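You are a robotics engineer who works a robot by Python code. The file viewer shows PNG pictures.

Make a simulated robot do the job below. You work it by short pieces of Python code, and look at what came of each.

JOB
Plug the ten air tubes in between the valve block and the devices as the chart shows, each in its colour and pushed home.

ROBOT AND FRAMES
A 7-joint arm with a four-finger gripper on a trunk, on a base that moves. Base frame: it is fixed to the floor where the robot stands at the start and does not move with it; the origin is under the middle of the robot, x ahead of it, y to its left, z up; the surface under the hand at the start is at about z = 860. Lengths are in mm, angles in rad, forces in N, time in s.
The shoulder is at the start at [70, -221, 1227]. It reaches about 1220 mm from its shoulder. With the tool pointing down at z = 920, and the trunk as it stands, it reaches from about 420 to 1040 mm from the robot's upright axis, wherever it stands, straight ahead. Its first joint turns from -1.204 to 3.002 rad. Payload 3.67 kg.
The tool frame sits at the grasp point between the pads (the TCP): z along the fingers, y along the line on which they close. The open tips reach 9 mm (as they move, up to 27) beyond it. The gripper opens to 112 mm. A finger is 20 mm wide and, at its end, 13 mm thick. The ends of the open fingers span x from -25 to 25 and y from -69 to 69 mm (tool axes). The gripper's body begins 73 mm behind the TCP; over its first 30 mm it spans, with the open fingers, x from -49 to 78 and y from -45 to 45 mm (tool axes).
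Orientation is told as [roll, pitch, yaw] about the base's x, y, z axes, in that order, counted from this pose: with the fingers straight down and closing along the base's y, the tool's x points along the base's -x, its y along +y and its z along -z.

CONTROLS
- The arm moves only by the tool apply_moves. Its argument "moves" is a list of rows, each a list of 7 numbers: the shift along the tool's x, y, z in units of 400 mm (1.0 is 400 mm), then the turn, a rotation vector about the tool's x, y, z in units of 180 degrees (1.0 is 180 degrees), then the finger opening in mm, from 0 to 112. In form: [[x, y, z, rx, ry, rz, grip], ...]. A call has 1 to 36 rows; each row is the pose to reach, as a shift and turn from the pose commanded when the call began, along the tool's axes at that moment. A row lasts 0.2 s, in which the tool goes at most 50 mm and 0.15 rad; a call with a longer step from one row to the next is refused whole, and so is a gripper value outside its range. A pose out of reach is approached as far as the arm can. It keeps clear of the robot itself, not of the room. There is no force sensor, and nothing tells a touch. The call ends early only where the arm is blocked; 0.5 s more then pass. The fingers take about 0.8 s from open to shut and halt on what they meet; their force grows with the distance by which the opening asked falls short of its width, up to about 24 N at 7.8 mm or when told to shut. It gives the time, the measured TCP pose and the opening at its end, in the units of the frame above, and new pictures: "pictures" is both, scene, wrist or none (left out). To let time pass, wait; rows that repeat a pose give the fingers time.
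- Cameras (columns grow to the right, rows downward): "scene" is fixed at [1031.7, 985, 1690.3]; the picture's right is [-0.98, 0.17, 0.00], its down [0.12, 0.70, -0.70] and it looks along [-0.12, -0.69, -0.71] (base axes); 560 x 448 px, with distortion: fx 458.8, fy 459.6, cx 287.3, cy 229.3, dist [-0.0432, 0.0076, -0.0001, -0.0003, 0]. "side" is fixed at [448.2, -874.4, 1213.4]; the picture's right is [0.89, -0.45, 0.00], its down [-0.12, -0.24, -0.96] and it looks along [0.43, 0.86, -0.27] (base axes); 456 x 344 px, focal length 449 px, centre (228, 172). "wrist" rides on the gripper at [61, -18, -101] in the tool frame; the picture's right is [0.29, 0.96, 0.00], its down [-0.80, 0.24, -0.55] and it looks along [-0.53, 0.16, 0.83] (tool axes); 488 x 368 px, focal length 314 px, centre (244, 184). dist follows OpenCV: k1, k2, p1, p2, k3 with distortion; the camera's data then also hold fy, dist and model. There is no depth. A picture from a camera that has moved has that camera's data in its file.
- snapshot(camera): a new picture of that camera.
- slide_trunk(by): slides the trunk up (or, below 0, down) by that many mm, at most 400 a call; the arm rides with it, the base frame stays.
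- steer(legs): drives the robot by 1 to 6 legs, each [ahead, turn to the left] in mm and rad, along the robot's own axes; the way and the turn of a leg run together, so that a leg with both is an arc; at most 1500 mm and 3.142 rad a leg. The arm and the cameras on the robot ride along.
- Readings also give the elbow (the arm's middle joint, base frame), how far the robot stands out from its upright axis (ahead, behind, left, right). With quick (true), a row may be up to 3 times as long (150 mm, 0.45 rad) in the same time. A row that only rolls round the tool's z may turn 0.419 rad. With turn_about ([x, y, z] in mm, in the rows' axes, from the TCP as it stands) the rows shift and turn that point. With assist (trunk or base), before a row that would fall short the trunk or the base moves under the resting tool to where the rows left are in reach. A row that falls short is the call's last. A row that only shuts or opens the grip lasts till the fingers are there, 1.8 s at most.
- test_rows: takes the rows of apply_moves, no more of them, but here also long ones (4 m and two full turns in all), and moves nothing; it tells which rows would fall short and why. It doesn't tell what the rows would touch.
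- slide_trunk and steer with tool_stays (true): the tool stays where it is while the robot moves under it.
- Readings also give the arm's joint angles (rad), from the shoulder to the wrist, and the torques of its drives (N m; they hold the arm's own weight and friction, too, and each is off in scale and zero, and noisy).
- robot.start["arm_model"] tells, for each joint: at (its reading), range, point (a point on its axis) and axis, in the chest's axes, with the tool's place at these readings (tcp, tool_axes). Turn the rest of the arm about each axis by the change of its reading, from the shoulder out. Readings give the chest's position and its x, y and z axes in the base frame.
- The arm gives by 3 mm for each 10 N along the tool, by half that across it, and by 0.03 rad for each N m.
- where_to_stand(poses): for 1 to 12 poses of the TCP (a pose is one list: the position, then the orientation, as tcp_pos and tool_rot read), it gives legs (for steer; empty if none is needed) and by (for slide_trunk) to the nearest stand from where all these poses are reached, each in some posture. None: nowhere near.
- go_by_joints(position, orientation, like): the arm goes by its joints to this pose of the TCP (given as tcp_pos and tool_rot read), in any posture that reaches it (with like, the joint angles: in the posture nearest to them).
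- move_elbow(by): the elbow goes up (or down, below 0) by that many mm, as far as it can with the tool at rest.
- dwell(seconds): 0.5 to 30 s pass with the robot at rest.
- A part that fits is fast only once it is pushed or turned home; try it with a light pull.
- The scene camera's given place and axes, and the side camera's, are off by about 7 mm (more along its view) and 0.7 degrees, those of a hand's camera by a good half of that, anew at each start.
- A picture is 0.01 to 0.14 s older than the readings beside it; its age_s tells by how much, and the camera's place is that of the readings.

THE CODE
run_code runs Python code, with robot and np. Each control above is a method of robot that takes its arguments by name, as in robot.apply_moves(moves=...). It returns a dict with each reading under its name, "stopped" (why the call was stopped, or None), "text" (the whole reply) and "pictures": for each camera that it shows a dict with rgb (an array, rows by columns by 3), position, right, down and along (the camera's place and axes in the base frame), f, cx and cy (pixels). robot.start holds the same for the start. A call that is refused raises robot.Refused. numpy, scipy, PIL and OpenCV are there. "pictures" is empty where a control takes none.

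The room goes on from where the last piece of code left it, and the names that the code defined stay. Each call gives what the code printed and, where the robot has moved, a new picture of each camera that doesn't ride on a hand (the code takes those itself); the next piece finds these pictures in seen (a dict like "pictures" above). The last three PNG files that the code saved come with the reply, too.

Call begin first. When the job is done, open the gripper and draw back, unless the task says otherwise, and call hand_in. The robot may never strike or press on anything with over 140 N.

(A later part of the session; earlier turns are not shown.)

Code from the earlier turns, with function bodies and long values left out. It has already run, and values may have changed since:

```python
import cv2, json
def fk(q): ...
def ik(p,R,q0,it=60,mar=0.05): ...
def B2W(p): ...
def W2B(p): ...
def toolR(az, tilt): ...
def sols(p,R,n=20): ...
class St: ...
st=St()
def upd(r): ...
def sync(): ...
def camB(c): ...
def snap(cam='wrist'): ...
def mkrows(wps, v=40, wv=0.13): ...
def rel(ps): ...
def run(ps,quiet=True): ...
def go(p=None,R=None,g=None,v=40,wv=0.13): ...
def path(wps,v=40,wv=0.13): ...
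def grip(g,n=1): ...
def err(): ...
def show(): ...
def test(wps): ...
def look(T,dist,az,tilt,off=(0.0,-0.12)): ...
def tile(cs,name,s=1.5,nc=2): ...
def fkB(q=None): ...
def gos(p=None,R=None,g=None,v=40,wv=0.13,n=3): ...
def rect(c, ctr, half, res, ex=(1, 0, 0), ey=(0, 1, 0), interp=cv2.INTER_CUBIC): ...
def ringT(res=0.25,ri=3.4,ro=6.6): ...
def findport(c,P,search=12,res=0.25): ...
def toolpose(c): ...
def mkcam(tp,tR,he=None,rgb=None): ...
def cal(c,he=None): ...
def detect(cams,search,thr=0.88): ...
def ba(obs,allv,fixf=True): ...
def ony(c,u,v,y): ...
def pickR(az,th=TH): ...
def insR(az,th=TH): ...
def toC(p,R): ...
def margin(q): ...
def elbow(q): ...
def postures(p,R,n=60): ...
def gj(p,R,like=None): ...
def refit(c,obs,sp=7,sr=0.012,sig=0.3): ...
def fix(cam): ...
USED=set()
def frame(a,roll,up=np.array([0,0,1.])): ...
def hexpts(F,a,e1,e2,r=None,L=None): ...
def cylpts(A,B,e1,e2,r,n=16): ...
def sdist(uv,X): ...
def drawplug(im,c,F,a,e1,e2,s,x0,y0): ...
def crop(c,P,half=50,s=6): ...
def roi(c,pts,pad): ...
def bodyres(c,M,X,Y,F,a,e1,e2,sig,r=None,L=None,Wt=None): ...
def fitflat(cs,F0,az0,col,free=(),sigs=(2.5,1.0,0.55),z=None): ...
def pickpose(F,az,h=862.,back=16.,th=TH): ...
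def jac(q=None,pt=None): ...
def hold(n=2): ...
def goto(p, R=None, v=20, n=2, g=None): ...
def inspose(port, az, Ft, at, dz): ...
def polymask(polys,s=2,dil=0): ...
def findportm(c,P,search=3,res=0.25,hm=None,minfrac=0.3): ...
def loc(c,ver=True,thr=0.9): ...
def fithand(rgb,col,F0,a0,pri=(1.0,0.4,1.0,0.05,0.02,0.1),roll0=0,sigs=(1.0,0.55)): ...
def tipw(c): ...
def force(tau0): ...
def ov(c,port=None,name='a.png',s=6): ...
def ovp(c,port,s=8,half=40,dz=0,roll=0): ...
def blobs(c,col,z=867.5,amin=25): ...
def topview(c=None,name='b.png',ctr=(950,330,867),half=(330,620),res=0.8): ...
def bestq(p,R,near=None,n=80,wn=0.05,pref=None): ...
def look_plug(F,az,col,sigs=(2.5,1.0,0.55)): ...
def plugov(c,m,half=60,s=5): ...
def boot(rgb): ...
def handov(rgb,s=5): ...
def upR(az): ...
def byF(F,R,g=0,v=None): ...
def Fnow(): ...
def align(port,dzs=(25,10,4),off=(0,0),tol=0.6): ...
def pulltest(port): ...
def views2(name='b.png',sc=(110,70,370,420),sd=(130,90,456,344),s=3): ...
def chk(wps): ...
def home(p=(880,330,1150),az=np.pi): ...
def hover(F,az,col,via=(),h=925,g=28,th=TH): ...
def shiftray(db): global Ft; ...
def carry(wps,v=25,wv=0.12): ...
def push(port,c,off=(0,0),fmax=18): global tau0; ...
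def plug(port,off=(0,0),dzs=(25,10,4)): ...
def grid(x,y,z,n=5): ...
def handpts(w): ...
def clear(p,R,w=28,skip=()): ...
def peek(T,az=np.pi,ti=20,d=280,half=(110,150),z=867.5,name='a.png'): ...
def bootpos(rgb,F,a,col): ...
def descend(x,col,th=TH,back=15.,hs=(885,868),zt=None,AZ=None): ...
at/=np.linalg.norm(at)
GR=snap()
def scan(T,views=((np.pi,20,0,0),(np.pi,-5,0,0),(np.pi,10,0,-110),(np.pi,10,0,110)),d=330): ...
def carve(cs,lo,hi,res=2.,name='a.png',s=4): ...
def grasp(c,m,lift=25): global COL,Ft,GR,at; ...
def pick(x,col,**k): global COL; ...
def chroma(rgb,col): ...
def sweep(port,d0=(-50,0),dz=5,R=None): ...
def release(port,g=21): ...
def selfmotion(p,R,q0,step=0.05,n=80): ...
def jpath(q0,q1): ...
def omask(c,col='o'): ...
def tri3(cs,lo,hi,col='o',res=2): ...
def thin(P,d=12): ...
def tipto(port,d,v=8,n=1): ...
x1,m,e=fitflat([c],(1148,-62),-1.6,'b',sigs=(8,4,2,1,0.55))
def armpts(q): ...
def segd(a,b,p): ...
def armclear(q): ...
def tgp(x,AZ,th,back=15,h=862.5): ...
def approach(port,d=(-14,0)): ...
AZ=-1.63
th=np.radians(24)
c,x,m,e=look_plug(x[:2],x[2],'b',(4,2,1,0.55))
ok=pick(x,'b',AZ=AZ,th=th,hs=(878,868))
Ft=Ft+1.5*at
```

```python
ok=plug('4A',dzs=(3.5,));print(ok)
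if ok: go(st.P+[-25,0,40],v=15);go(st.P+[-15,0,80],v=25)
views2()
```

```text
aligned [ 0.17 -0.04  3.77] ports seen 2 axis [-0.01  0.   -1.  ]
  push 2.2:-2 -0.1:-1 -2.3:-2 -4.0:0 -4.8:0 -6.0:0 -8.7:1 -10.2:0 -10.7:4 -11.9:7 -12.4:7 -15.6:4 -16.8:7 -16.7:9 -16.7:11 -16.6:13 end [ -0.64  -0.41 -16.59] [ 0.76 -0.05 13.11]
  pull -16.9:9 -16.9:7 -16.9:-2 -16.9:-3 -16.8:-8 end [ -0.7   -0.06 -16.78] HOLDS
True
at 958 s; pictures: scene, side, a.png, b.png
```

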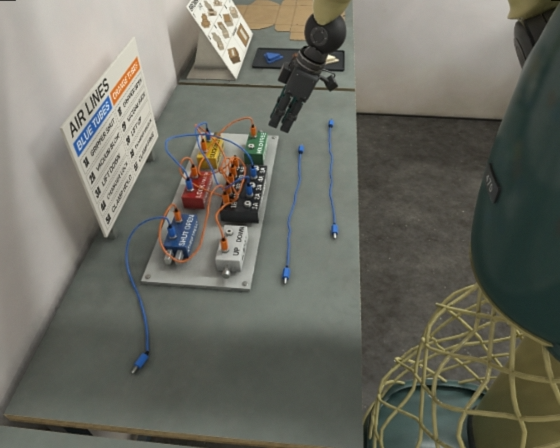

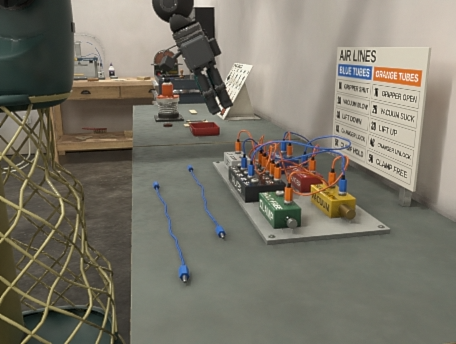

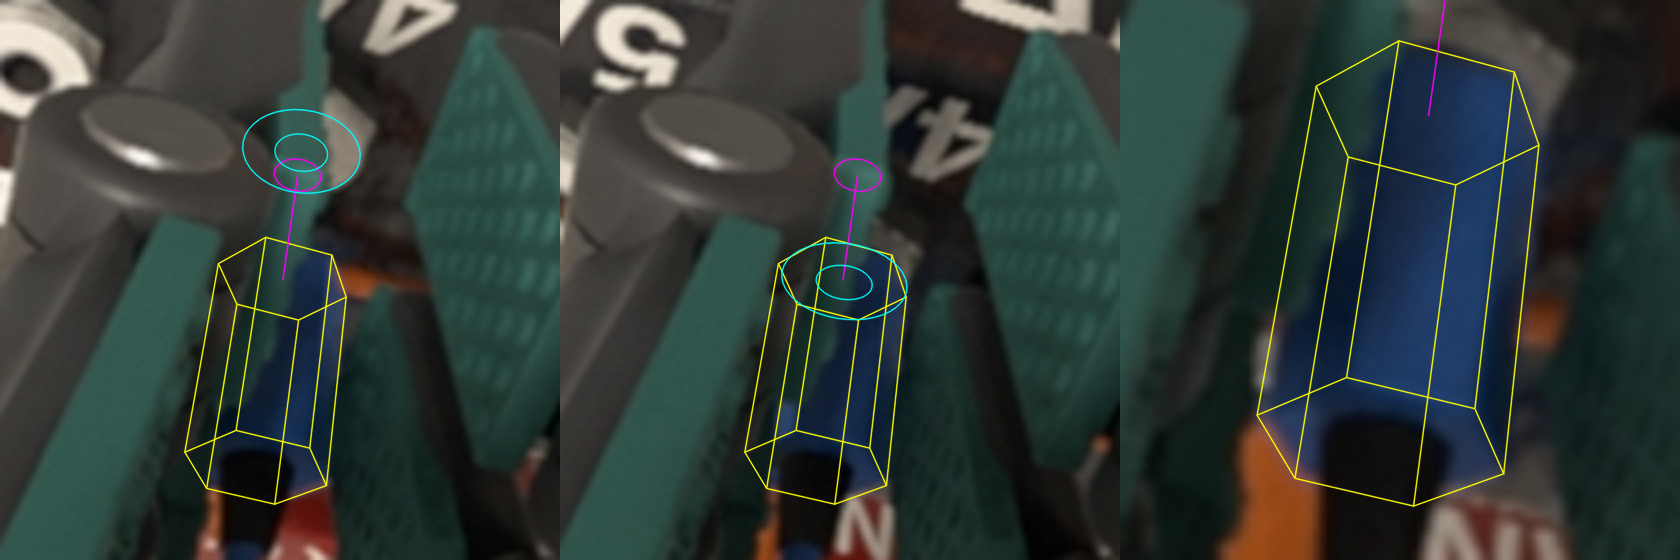

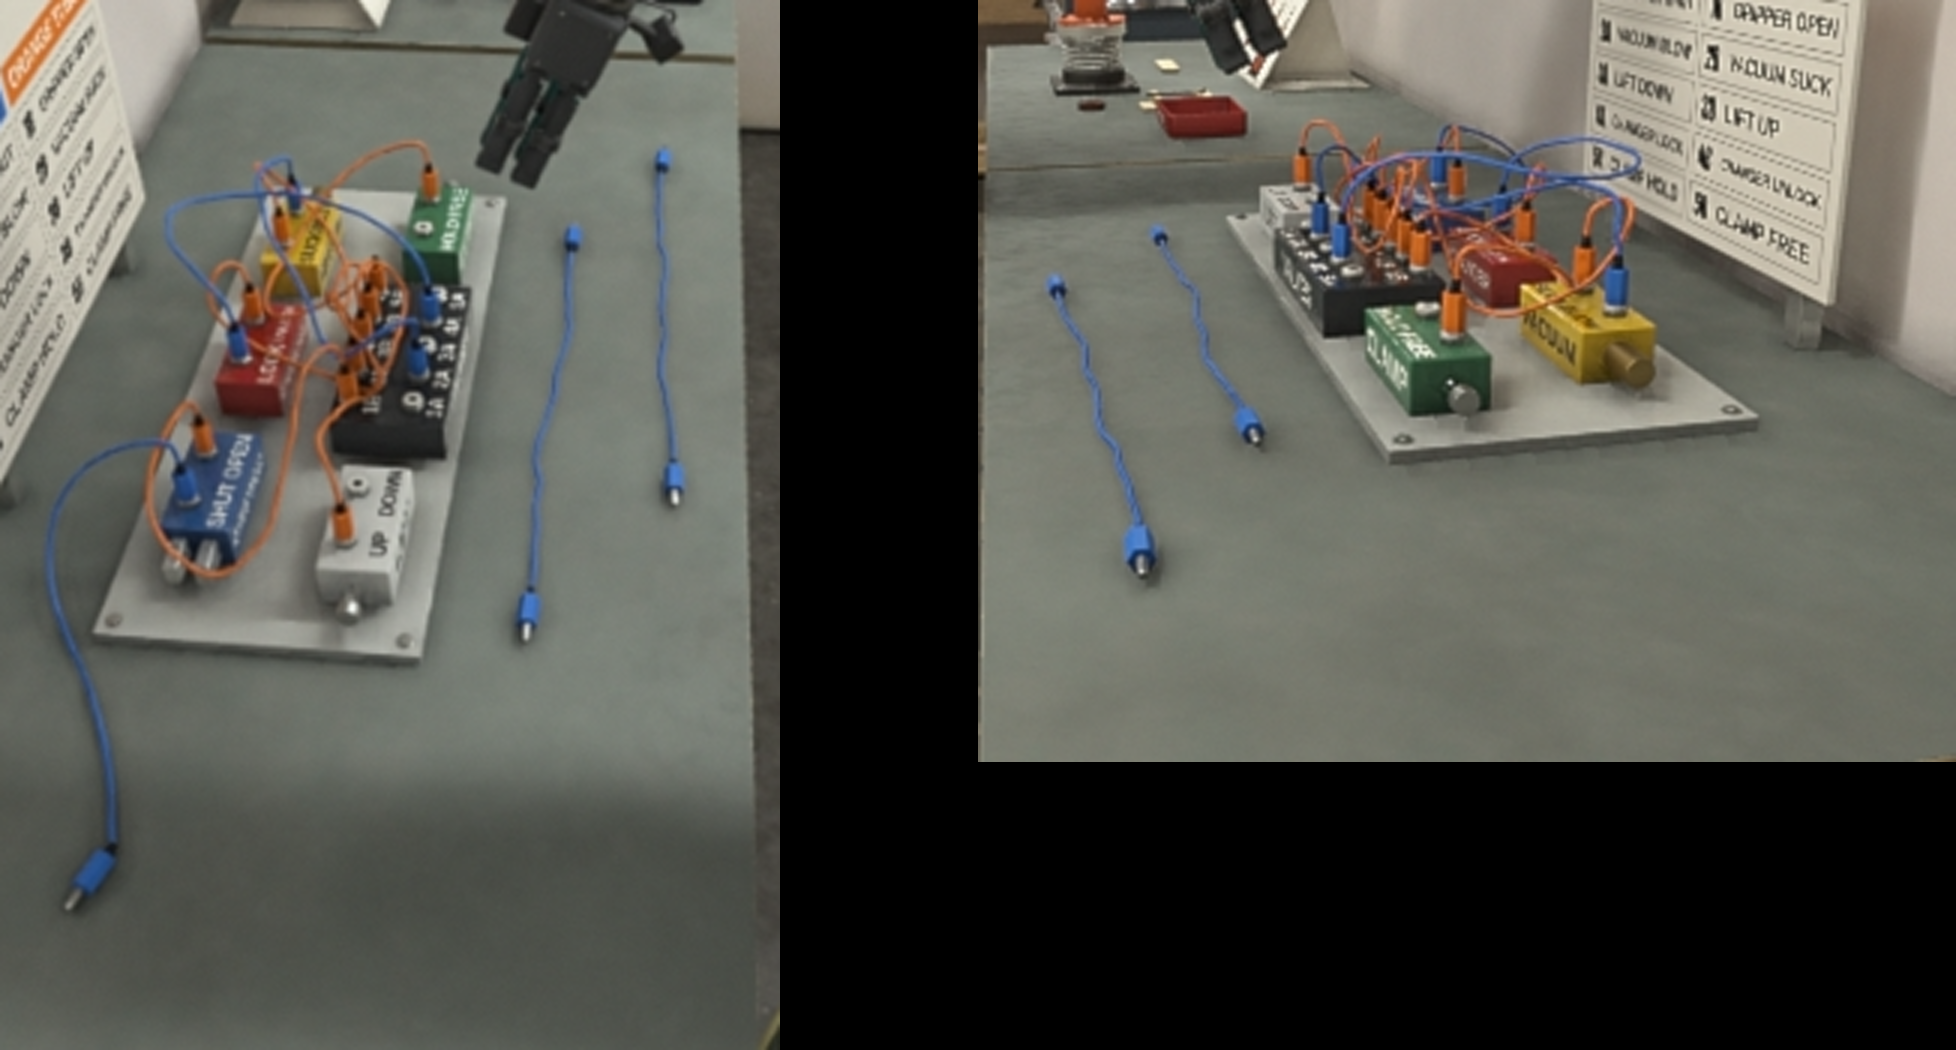

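```python
go(st.P+[0,0,30],g=28,v=30)
az=-1.6
x=hover((719,-106),az,'b',via=[((780,20,1130),toolR(3.9,0.3)),((722,-70,1020),toolR(az,1.0))],g=28)
print(armclear(st.q));views2()
```

```text
t 964.7 p [719.02 -76.54 957.5 ] err [-0.84 -0.    0.63] [0.78 2.03 0.57] w 27.6 q [ 1.13 -0.31 -1.22  2.01  0.05  0.26 -1.09]
  elbow [ 820.85  587.29 1156.67]
  hover fit [ 719.43 -102.31   -1.65] e 0.13
(array([ 726.,  132., 1033.]), [('4A', 202), ('2A', 202), ('FREE', 231)])
at 965 s; pictures: scene, side, w.png, b.png
```

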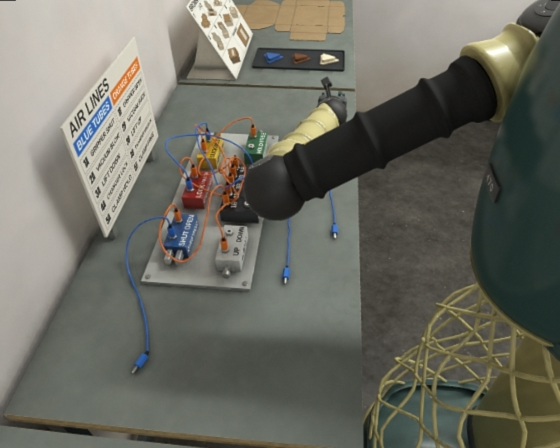

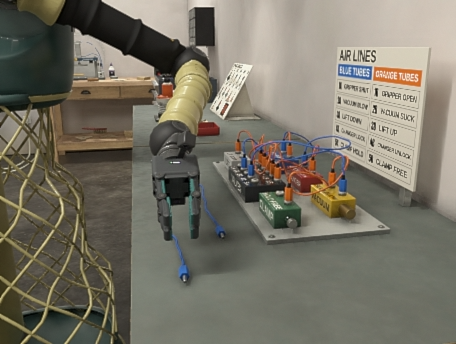

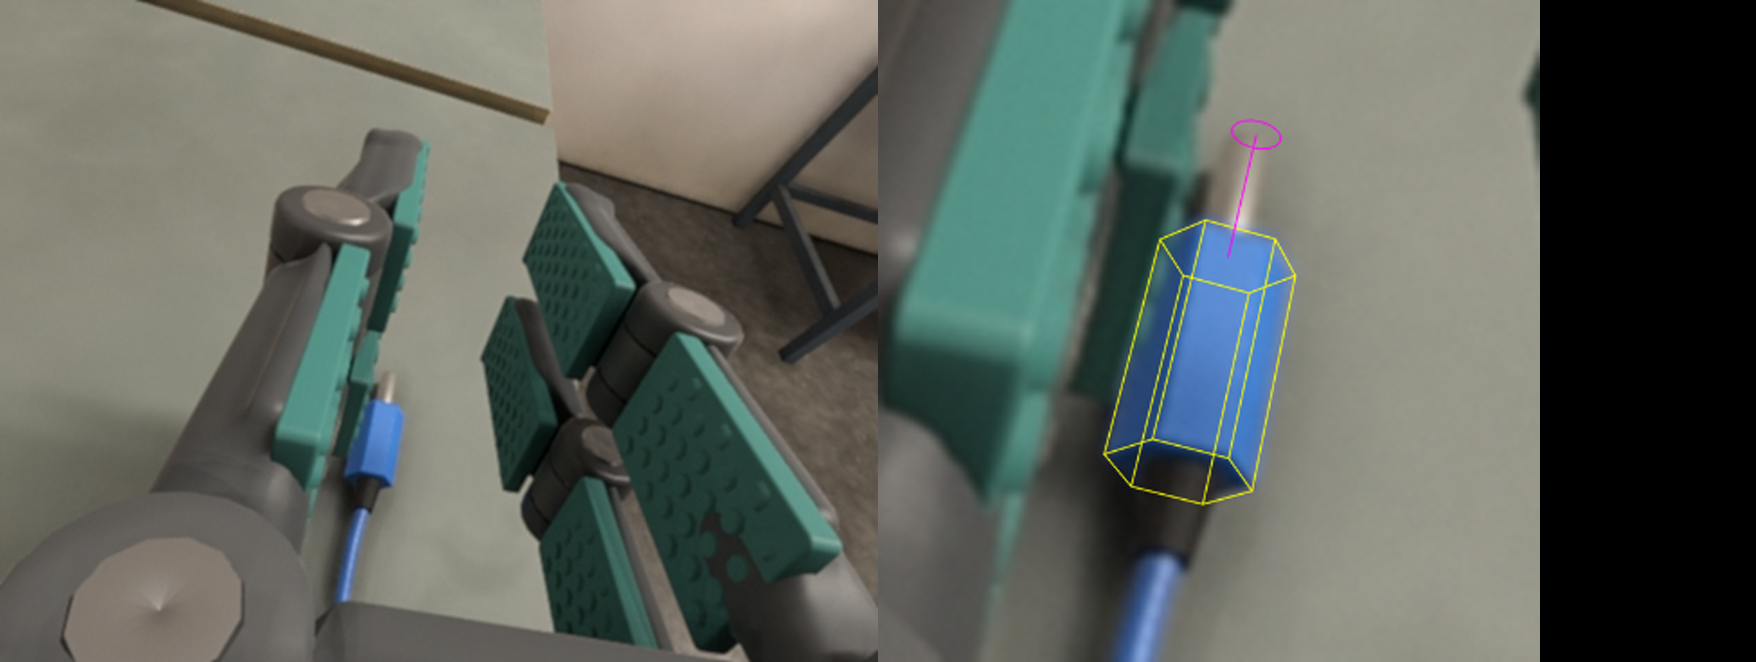

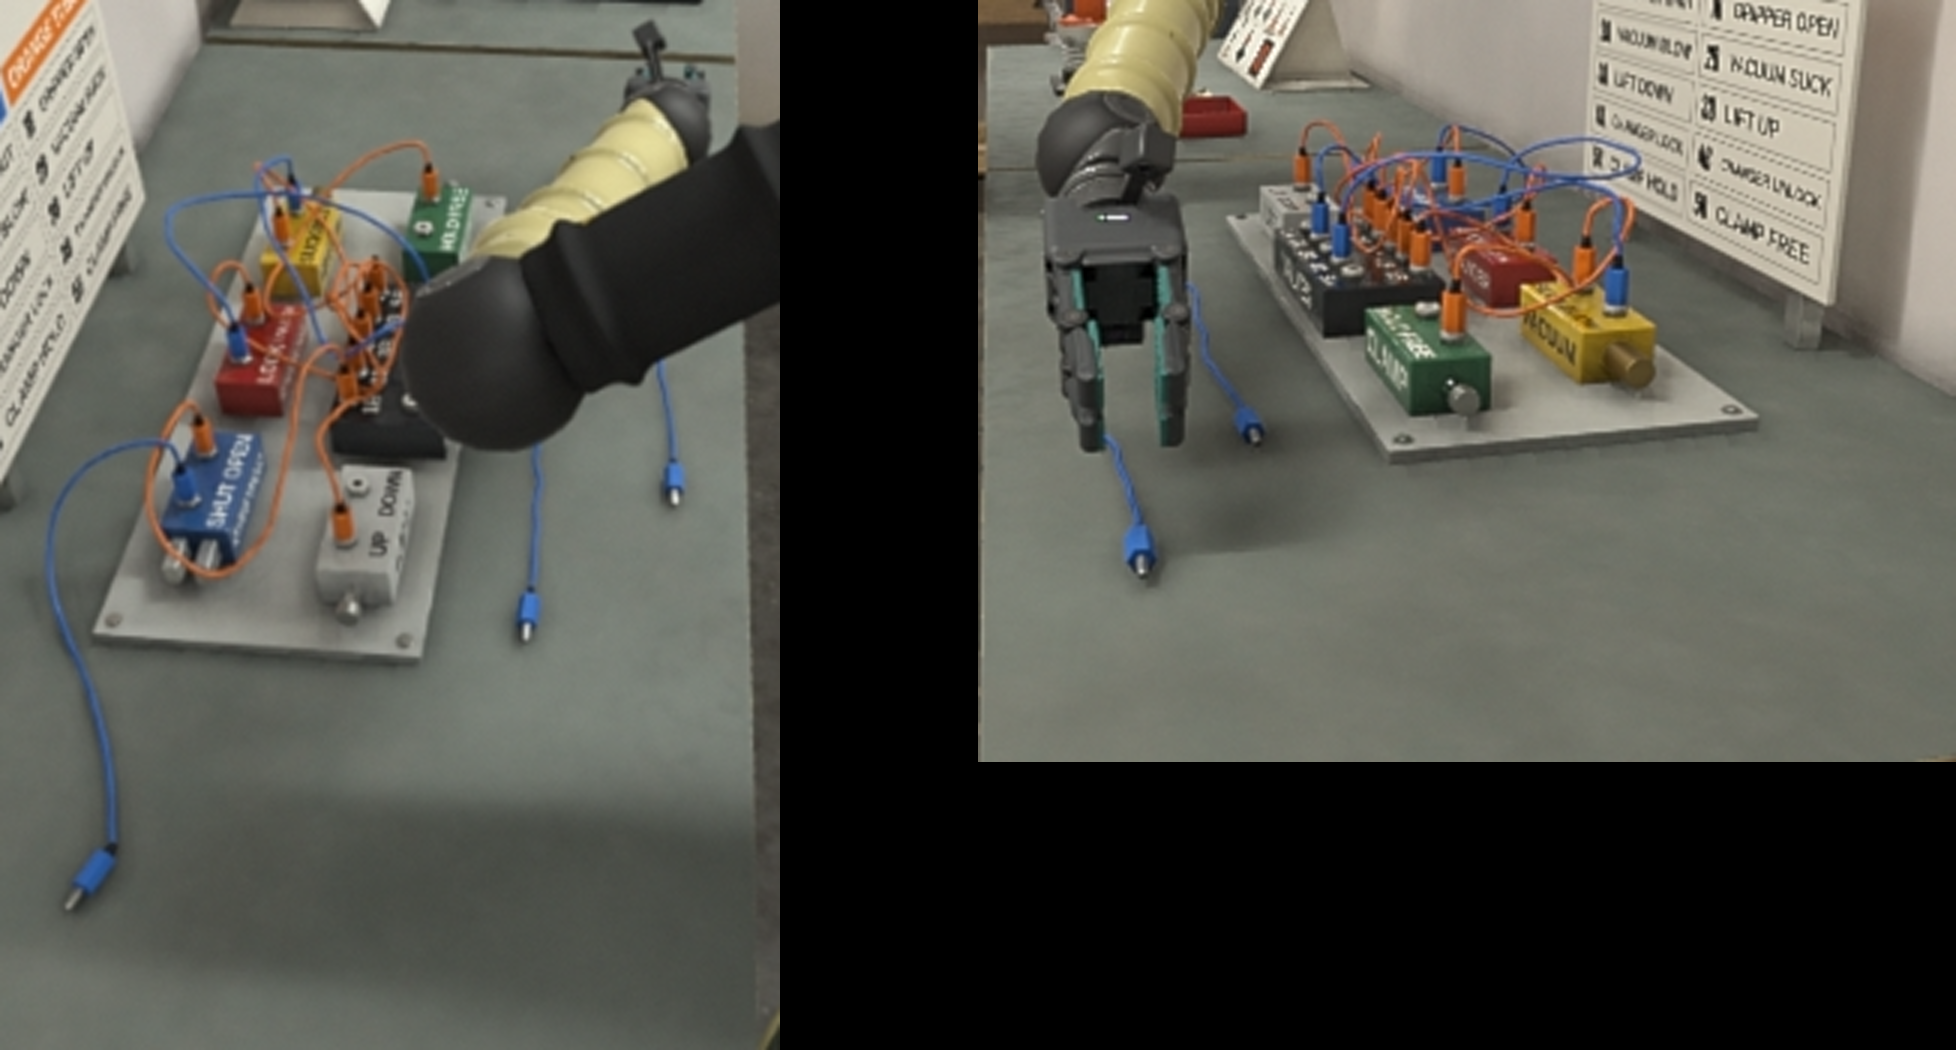

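```python
ok=pick(x,'b');print(ok,armclear(st.q),elbow(st.q))
if ok:
    R=upR(np.pi)
    wps=[byF((724,-110,1000),toolR(az,0.95)),byF((738,-45,1100),upR(4.5)),byF((840,50,1095),upR(3.7)),byF((940,124,1030),R)]
    print(carry(wps,v=20))
```

```text
clearance [('plate', 110.8), ('valve', 131.4), ('clamp', 132.1)]
  h 885 [ 720.29 -102.06   -1.64] e 0.06 in tool [-36.71   0.46  45.2 ]
  h 868 [ 720.61 -102.23   -1.63] e 0.08 in tool [-19.55  -0.04  37.68]
  low K 862.9/862.8 [ 720.61 -101.27   -1.63] e 0.09 in tool [-15.67  -0.26  36.36] dt [-0.03 -0.01]
  Ft [-15.67   0.    36.36] [ 0.34 -0.01  0.94] width 16.1 boot before/after [25.5 35.5] [26.  35.1]
True (array([736., 135., 995.]), [('4A', 183), ('2A', 184), ('FREE', 217)]) [ 810.67  588.29 1138.12]
t 977.2 p [ 913.12  124.75 1059.5 ] err [0.26 0.75 0.68] [ 4.7  -0.42  3.51] w 16.1 q [ 2.15  0.04 -0.74  2.04 -1.39  0.73  1.09]
  elbow [ 819.11  421.21 1646.98]
  loc HOLD(-0.0,0.3|1.0) 3A(0.0,0.8|0.4) corr [ 0.18 -0.19 -0.31] res 0.22
True
at 977 s; pictures: scene, side, a.png, w.png, b.png
```

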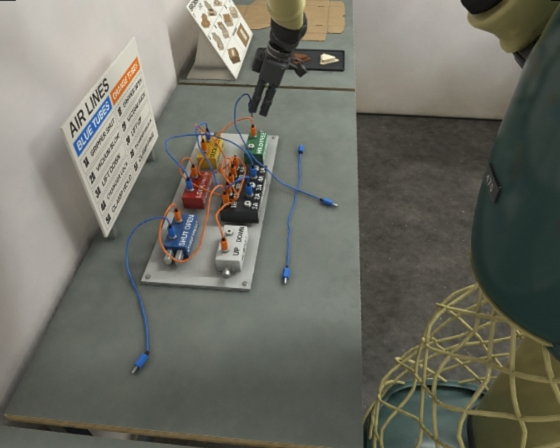

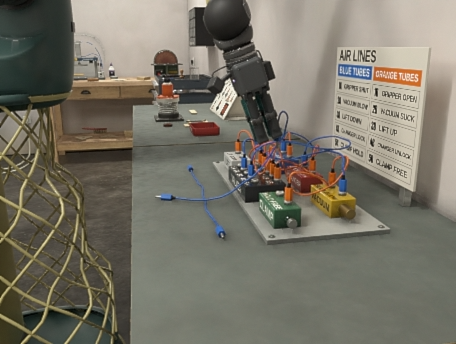

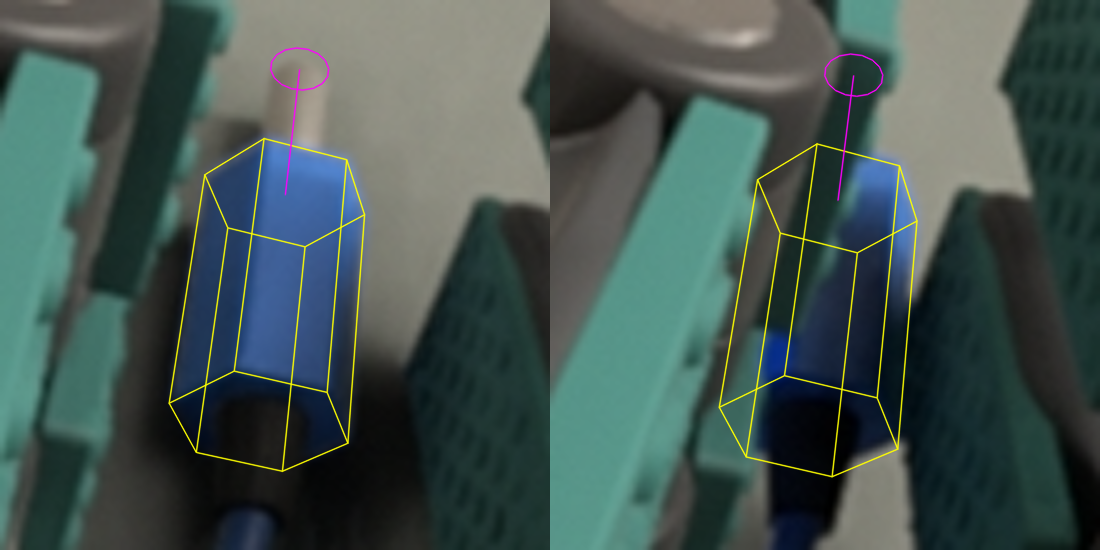

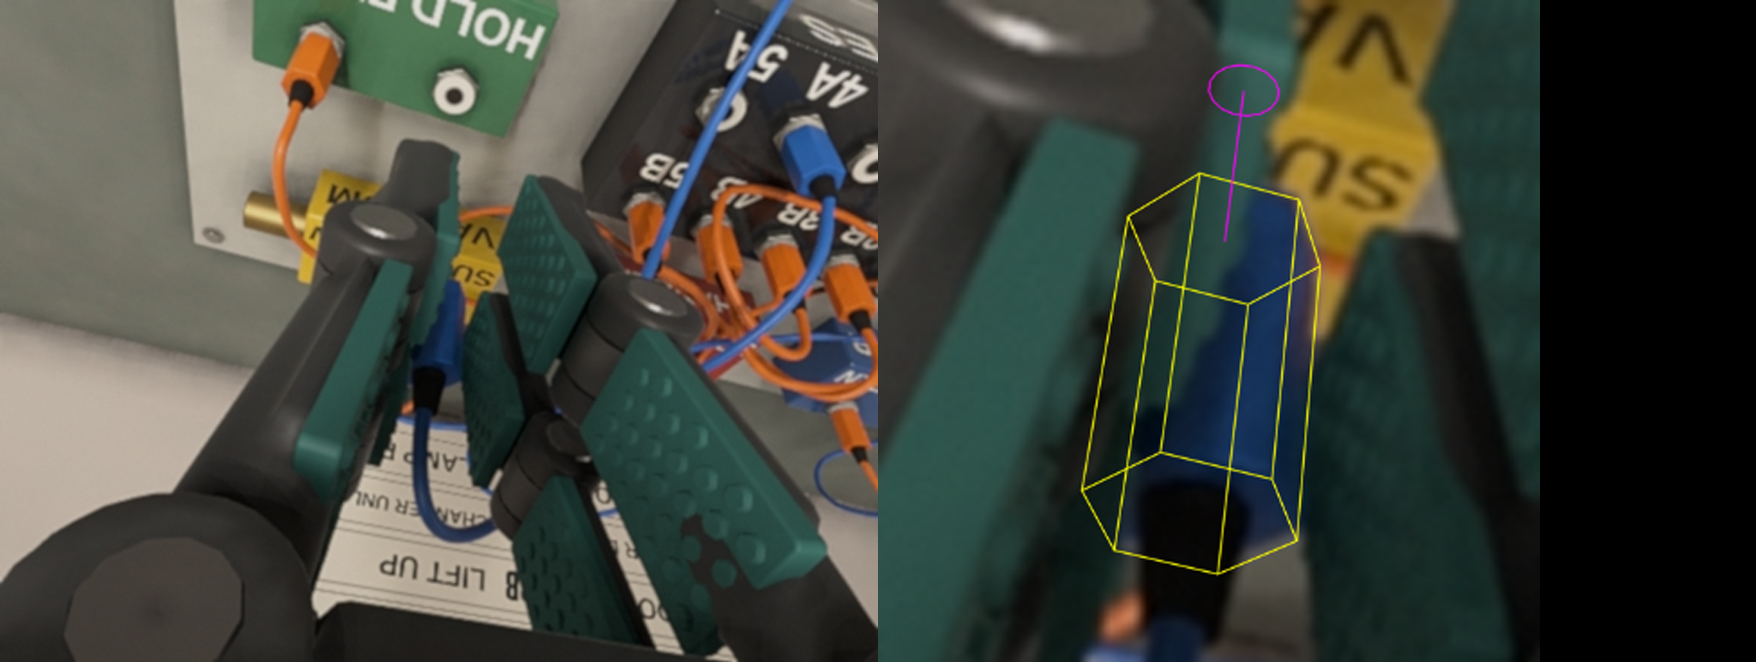

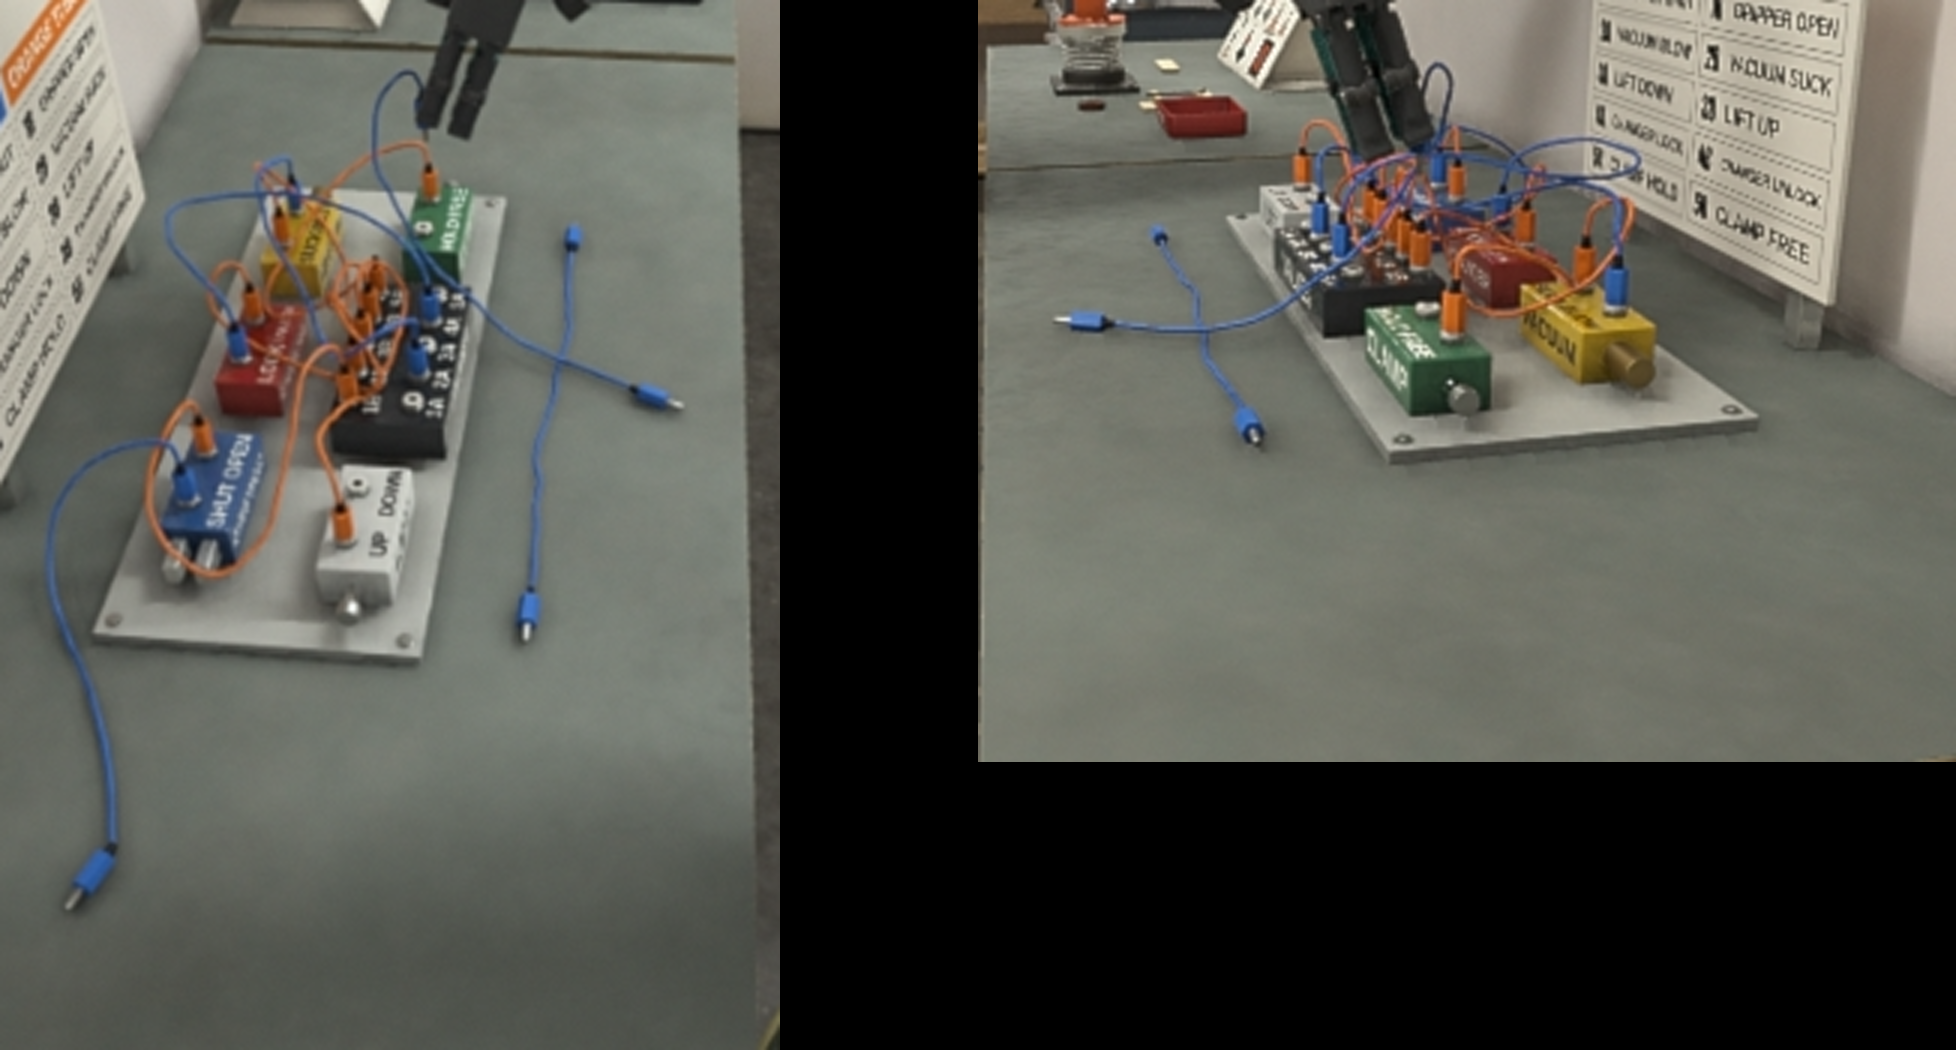

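```python
Ft=Ft+0.5*at;GR['w']=st.w
approach('HOLD',(-3,0));views2()
```

```text
boot [26.2 36.1] [26.  35.1]
at 981 s; pictures: scene, side, w.png, b.png
```

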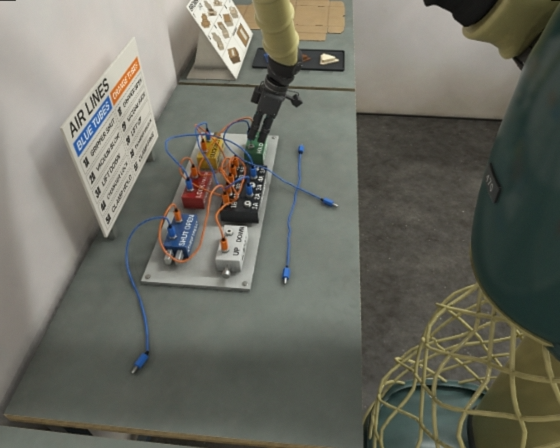

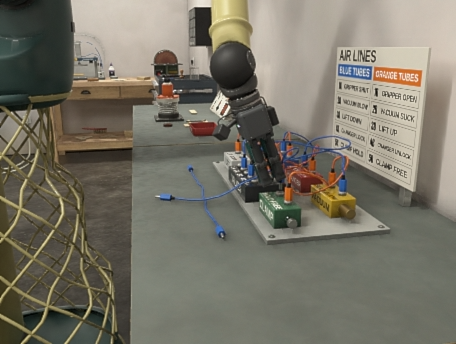

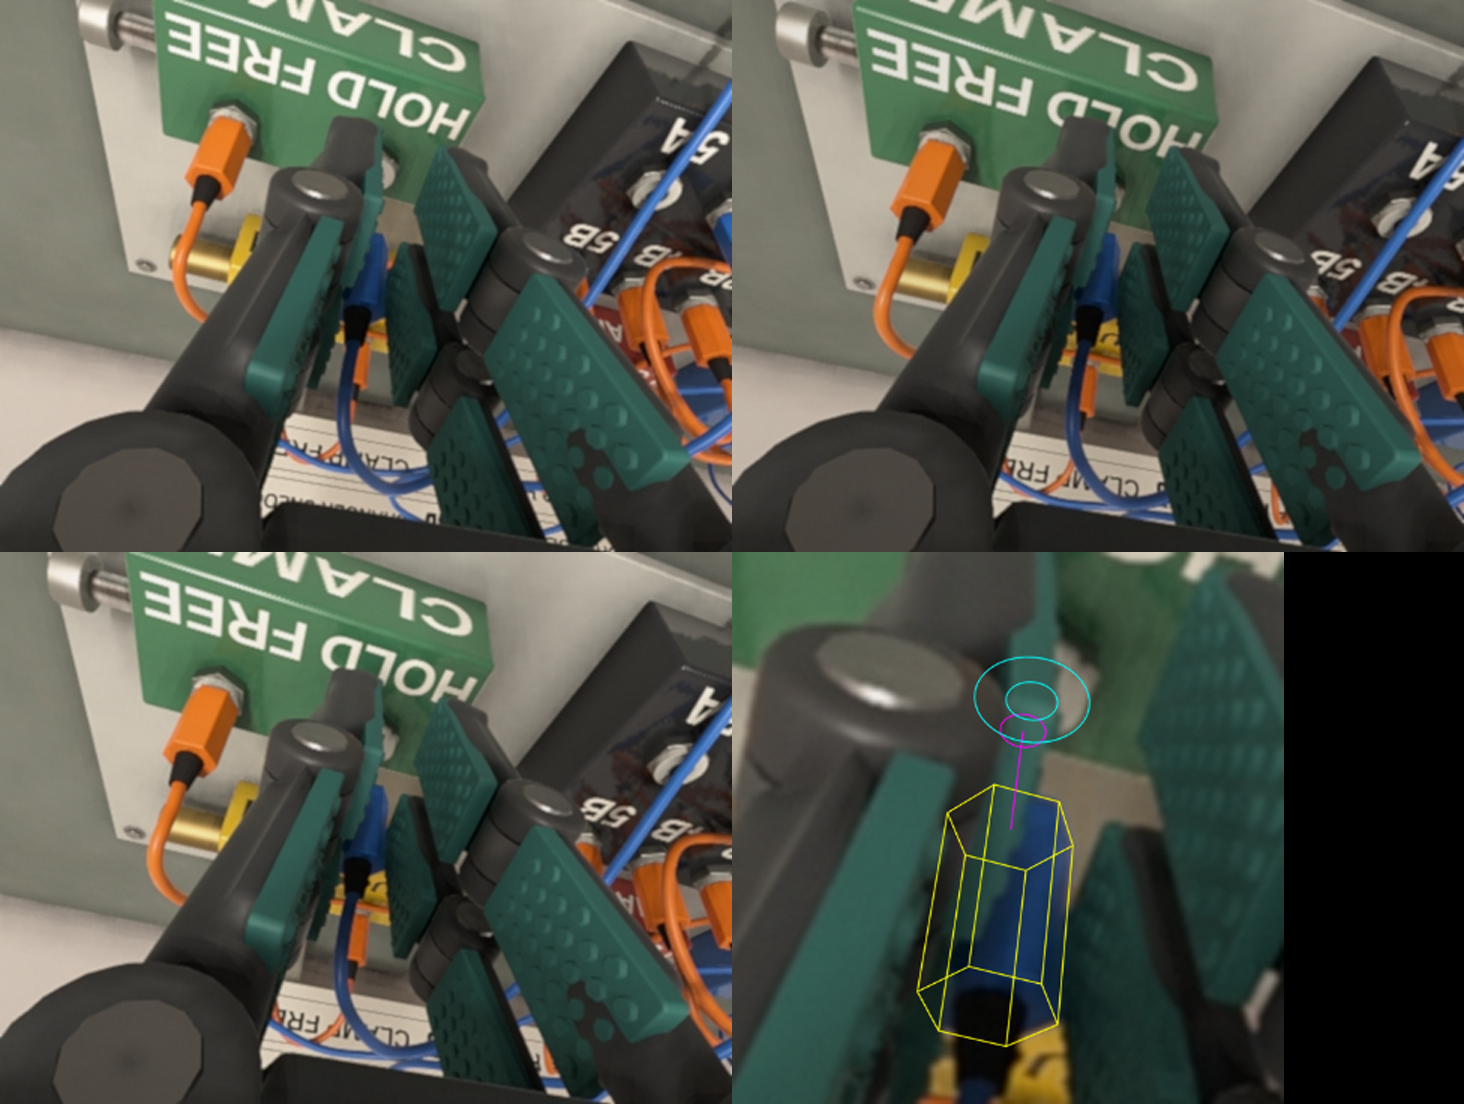

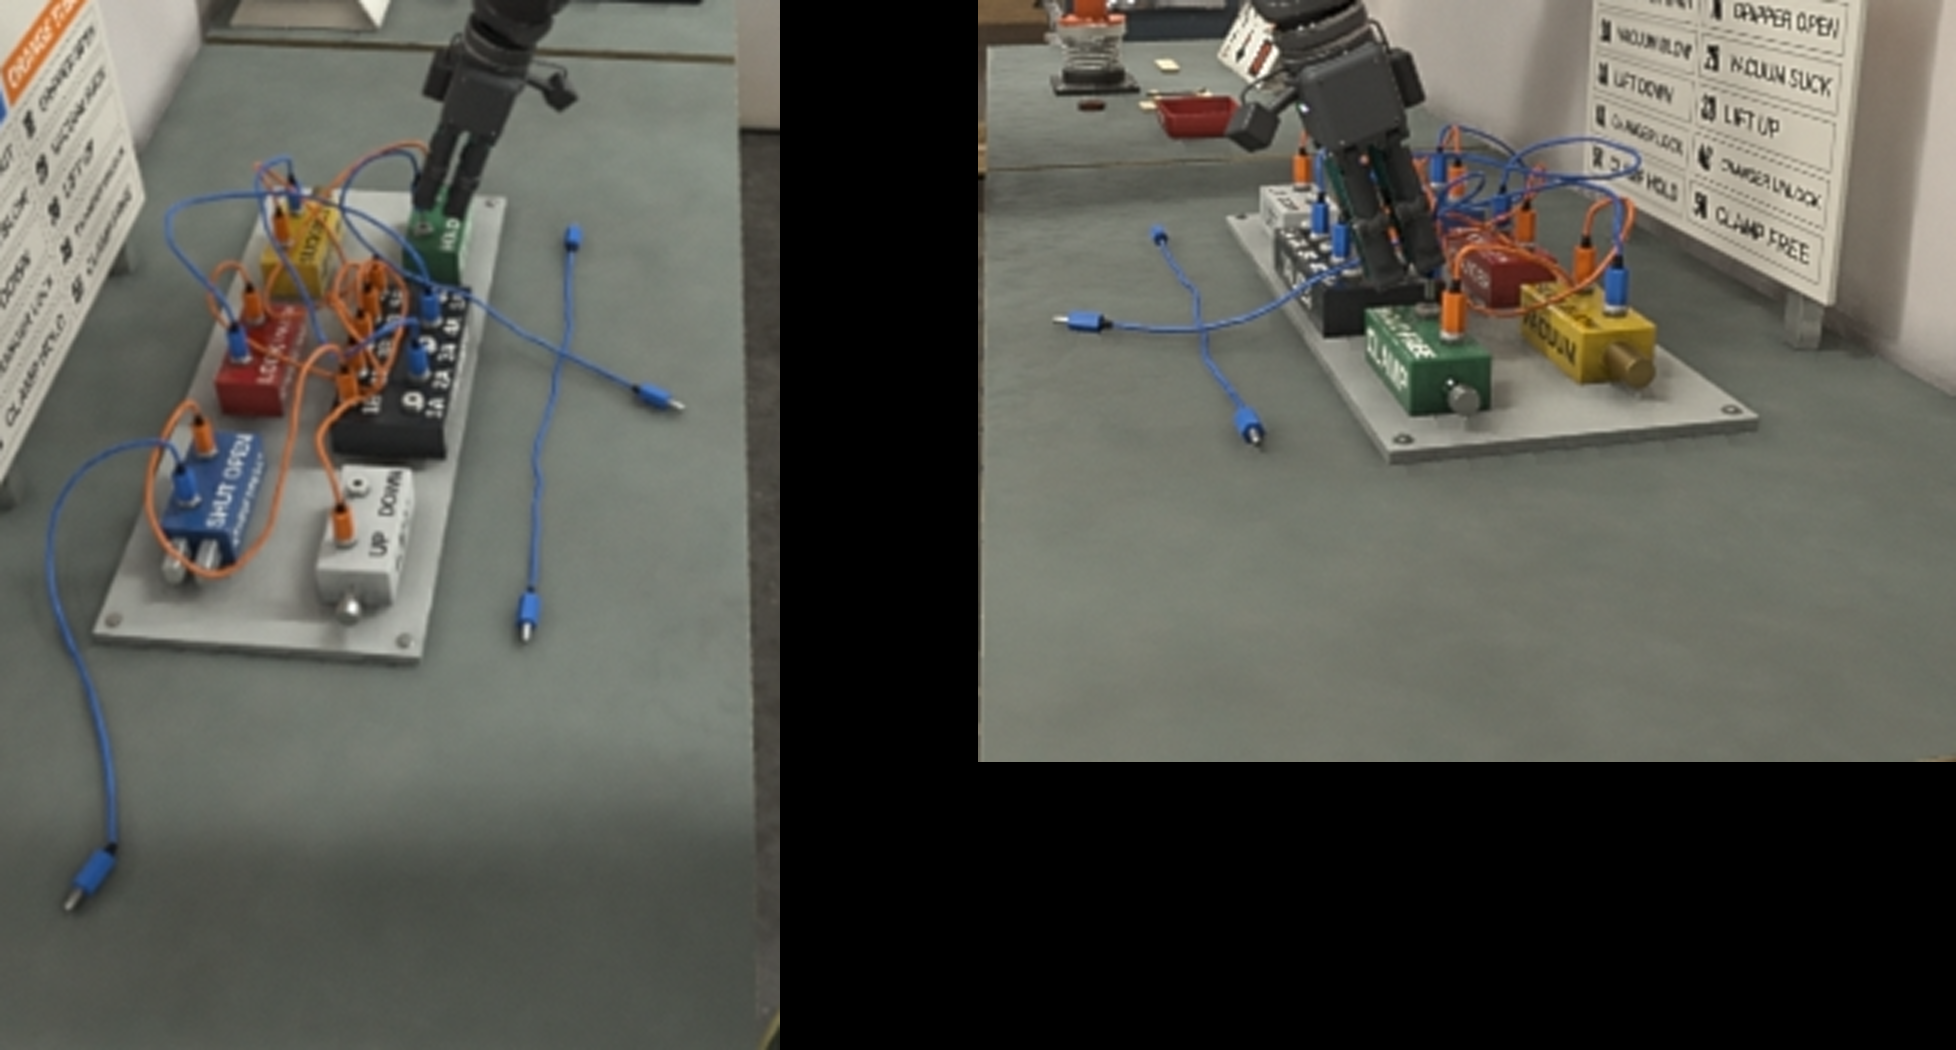

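```python
cs=[fix('scene'),fix('side')]
x9,m,e=fitflat(cs,(703,292),2.6,'b',sigs=(3,1.5,0.6));print(x9[:3],e)
USED.add('HOLD')
for thd in(20,25,28):
    for AZ in(x9[2],x9[2]-0.12):
        p,R_=tgp(x9,AZ,np.radians(thd));q=bestq(p,R_,n=30)
        print(thd,round(AZ,2),clear(p,R_,28),None if q is None else (armclear(q),q.round(2),round(margin(q).min(),2),elbow(q).round()))
USED.discard('HOLD')
```

```text
[709.24 298.88   2.67] 0.11629732199972384
20 2.67 [('valve', 7.3), ('5B', 7.8), ('5A', 10.3)] ((array([921., 191., 970.]), [('4A', 62), ('5B', 65), ('HOLD', 75)]), array([ 1.77,  0.46, -0.08,  1.63,  0.  , -1.34,  0.01]), np.float64(0.66), array([ 834.,  230., 1442.]))
20 2.55 [('HOLD', 7.9), ('valve', 12.4), ('clamp', 13.5)] ((array([908., 169., 970.]), [('HOLD', 62), ('4A', 84), ('5B', 88)]), array([ 1.77,  0.44, -0.15,  1.63,  0.15, -1.35, -0.04]), np.float64(0.66), array([ 837.,  235., 1442.]))
25 2.67 [('valve', 16.4), ('4A', 20.8), ('5B', 21.6)] ((array([912., 196., 989.]), [('4A', 66), ('5B', 77), ('HOLD', 88)]), array([ 1.81,  0.39, -0.16,  1.68,  0.09, -1.25, -0.07]), np.float64(0.76), array([ 846.,  262., 1461.]))
25 2.55 [('valve', 20.0), ('HOLD', 23.6), ('clamp', 33.4)] ((array([900., 175., 989.]), [('HOLD', 78), ('4A', 86), ('5B', 97)]), array([ 1.81,  0.44, -0.16,  1.69,  0.15, -1.24, -0.04]), np.float64(0.76), array([ 834.,  235., 1462.]))
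28 2.67 [('valve', 24.0), ('4A', 26.2), ('5B', 31.8)] ((array([ 906.,  199., 1000.]), [('4A', 70), ('5B', 86), ('HOLD', 98)]), array([ 1.84,  0.42, -0.14,  1.72,  0.05, -1.18, -0.03]), np.float64(0.8), array([ 837.,  247., 1474.]))
28 2.55 [('valve', 26.9), ('HOLD', 34.9), ('4A', 40.5)] ((array([ 894.,  178., 1000.]), [('4A', 88), ('HOLD', 89), ('5B', 104)]), array([ 1.84,  0.44, -0.17,  1.72,  0.14, -1.18, -0.04]), np.float64(0.79), array([ 831.,  235., 1474.]))
at 981 s; pictures: none, as the robot has not moved
```

```python
ok=plug('HOLD',dzs=(3.5,));print(ok)
if ok: go(st.P+[-20,0,40],v=15);go(st.P+[-10,0,80],v=25)
views2()
```

```text
aligned [-0.62  0.25  4.68] ports seen 0 axis [ 0.  0. -1.]
  push 2.8:1 -0.3:-0 -2.4:1 -4.0:1 -6.0:3 -7.7:4 -10.7:4 -10.5:6 -10.8:7 -12.3:10 -13.4:13 -16.5:11 -16.8:13 end [  0.51   0.37 -16.78] [ 3.36 -1.28 12.61]
  pull -17.6:7 -17.3:-0 -17.3:-3 -17.4:-7 end [  0.1    0.02 -17.38] HOLDS
True
at 1000 s; pictures: scene, side, a.png, b.png
```

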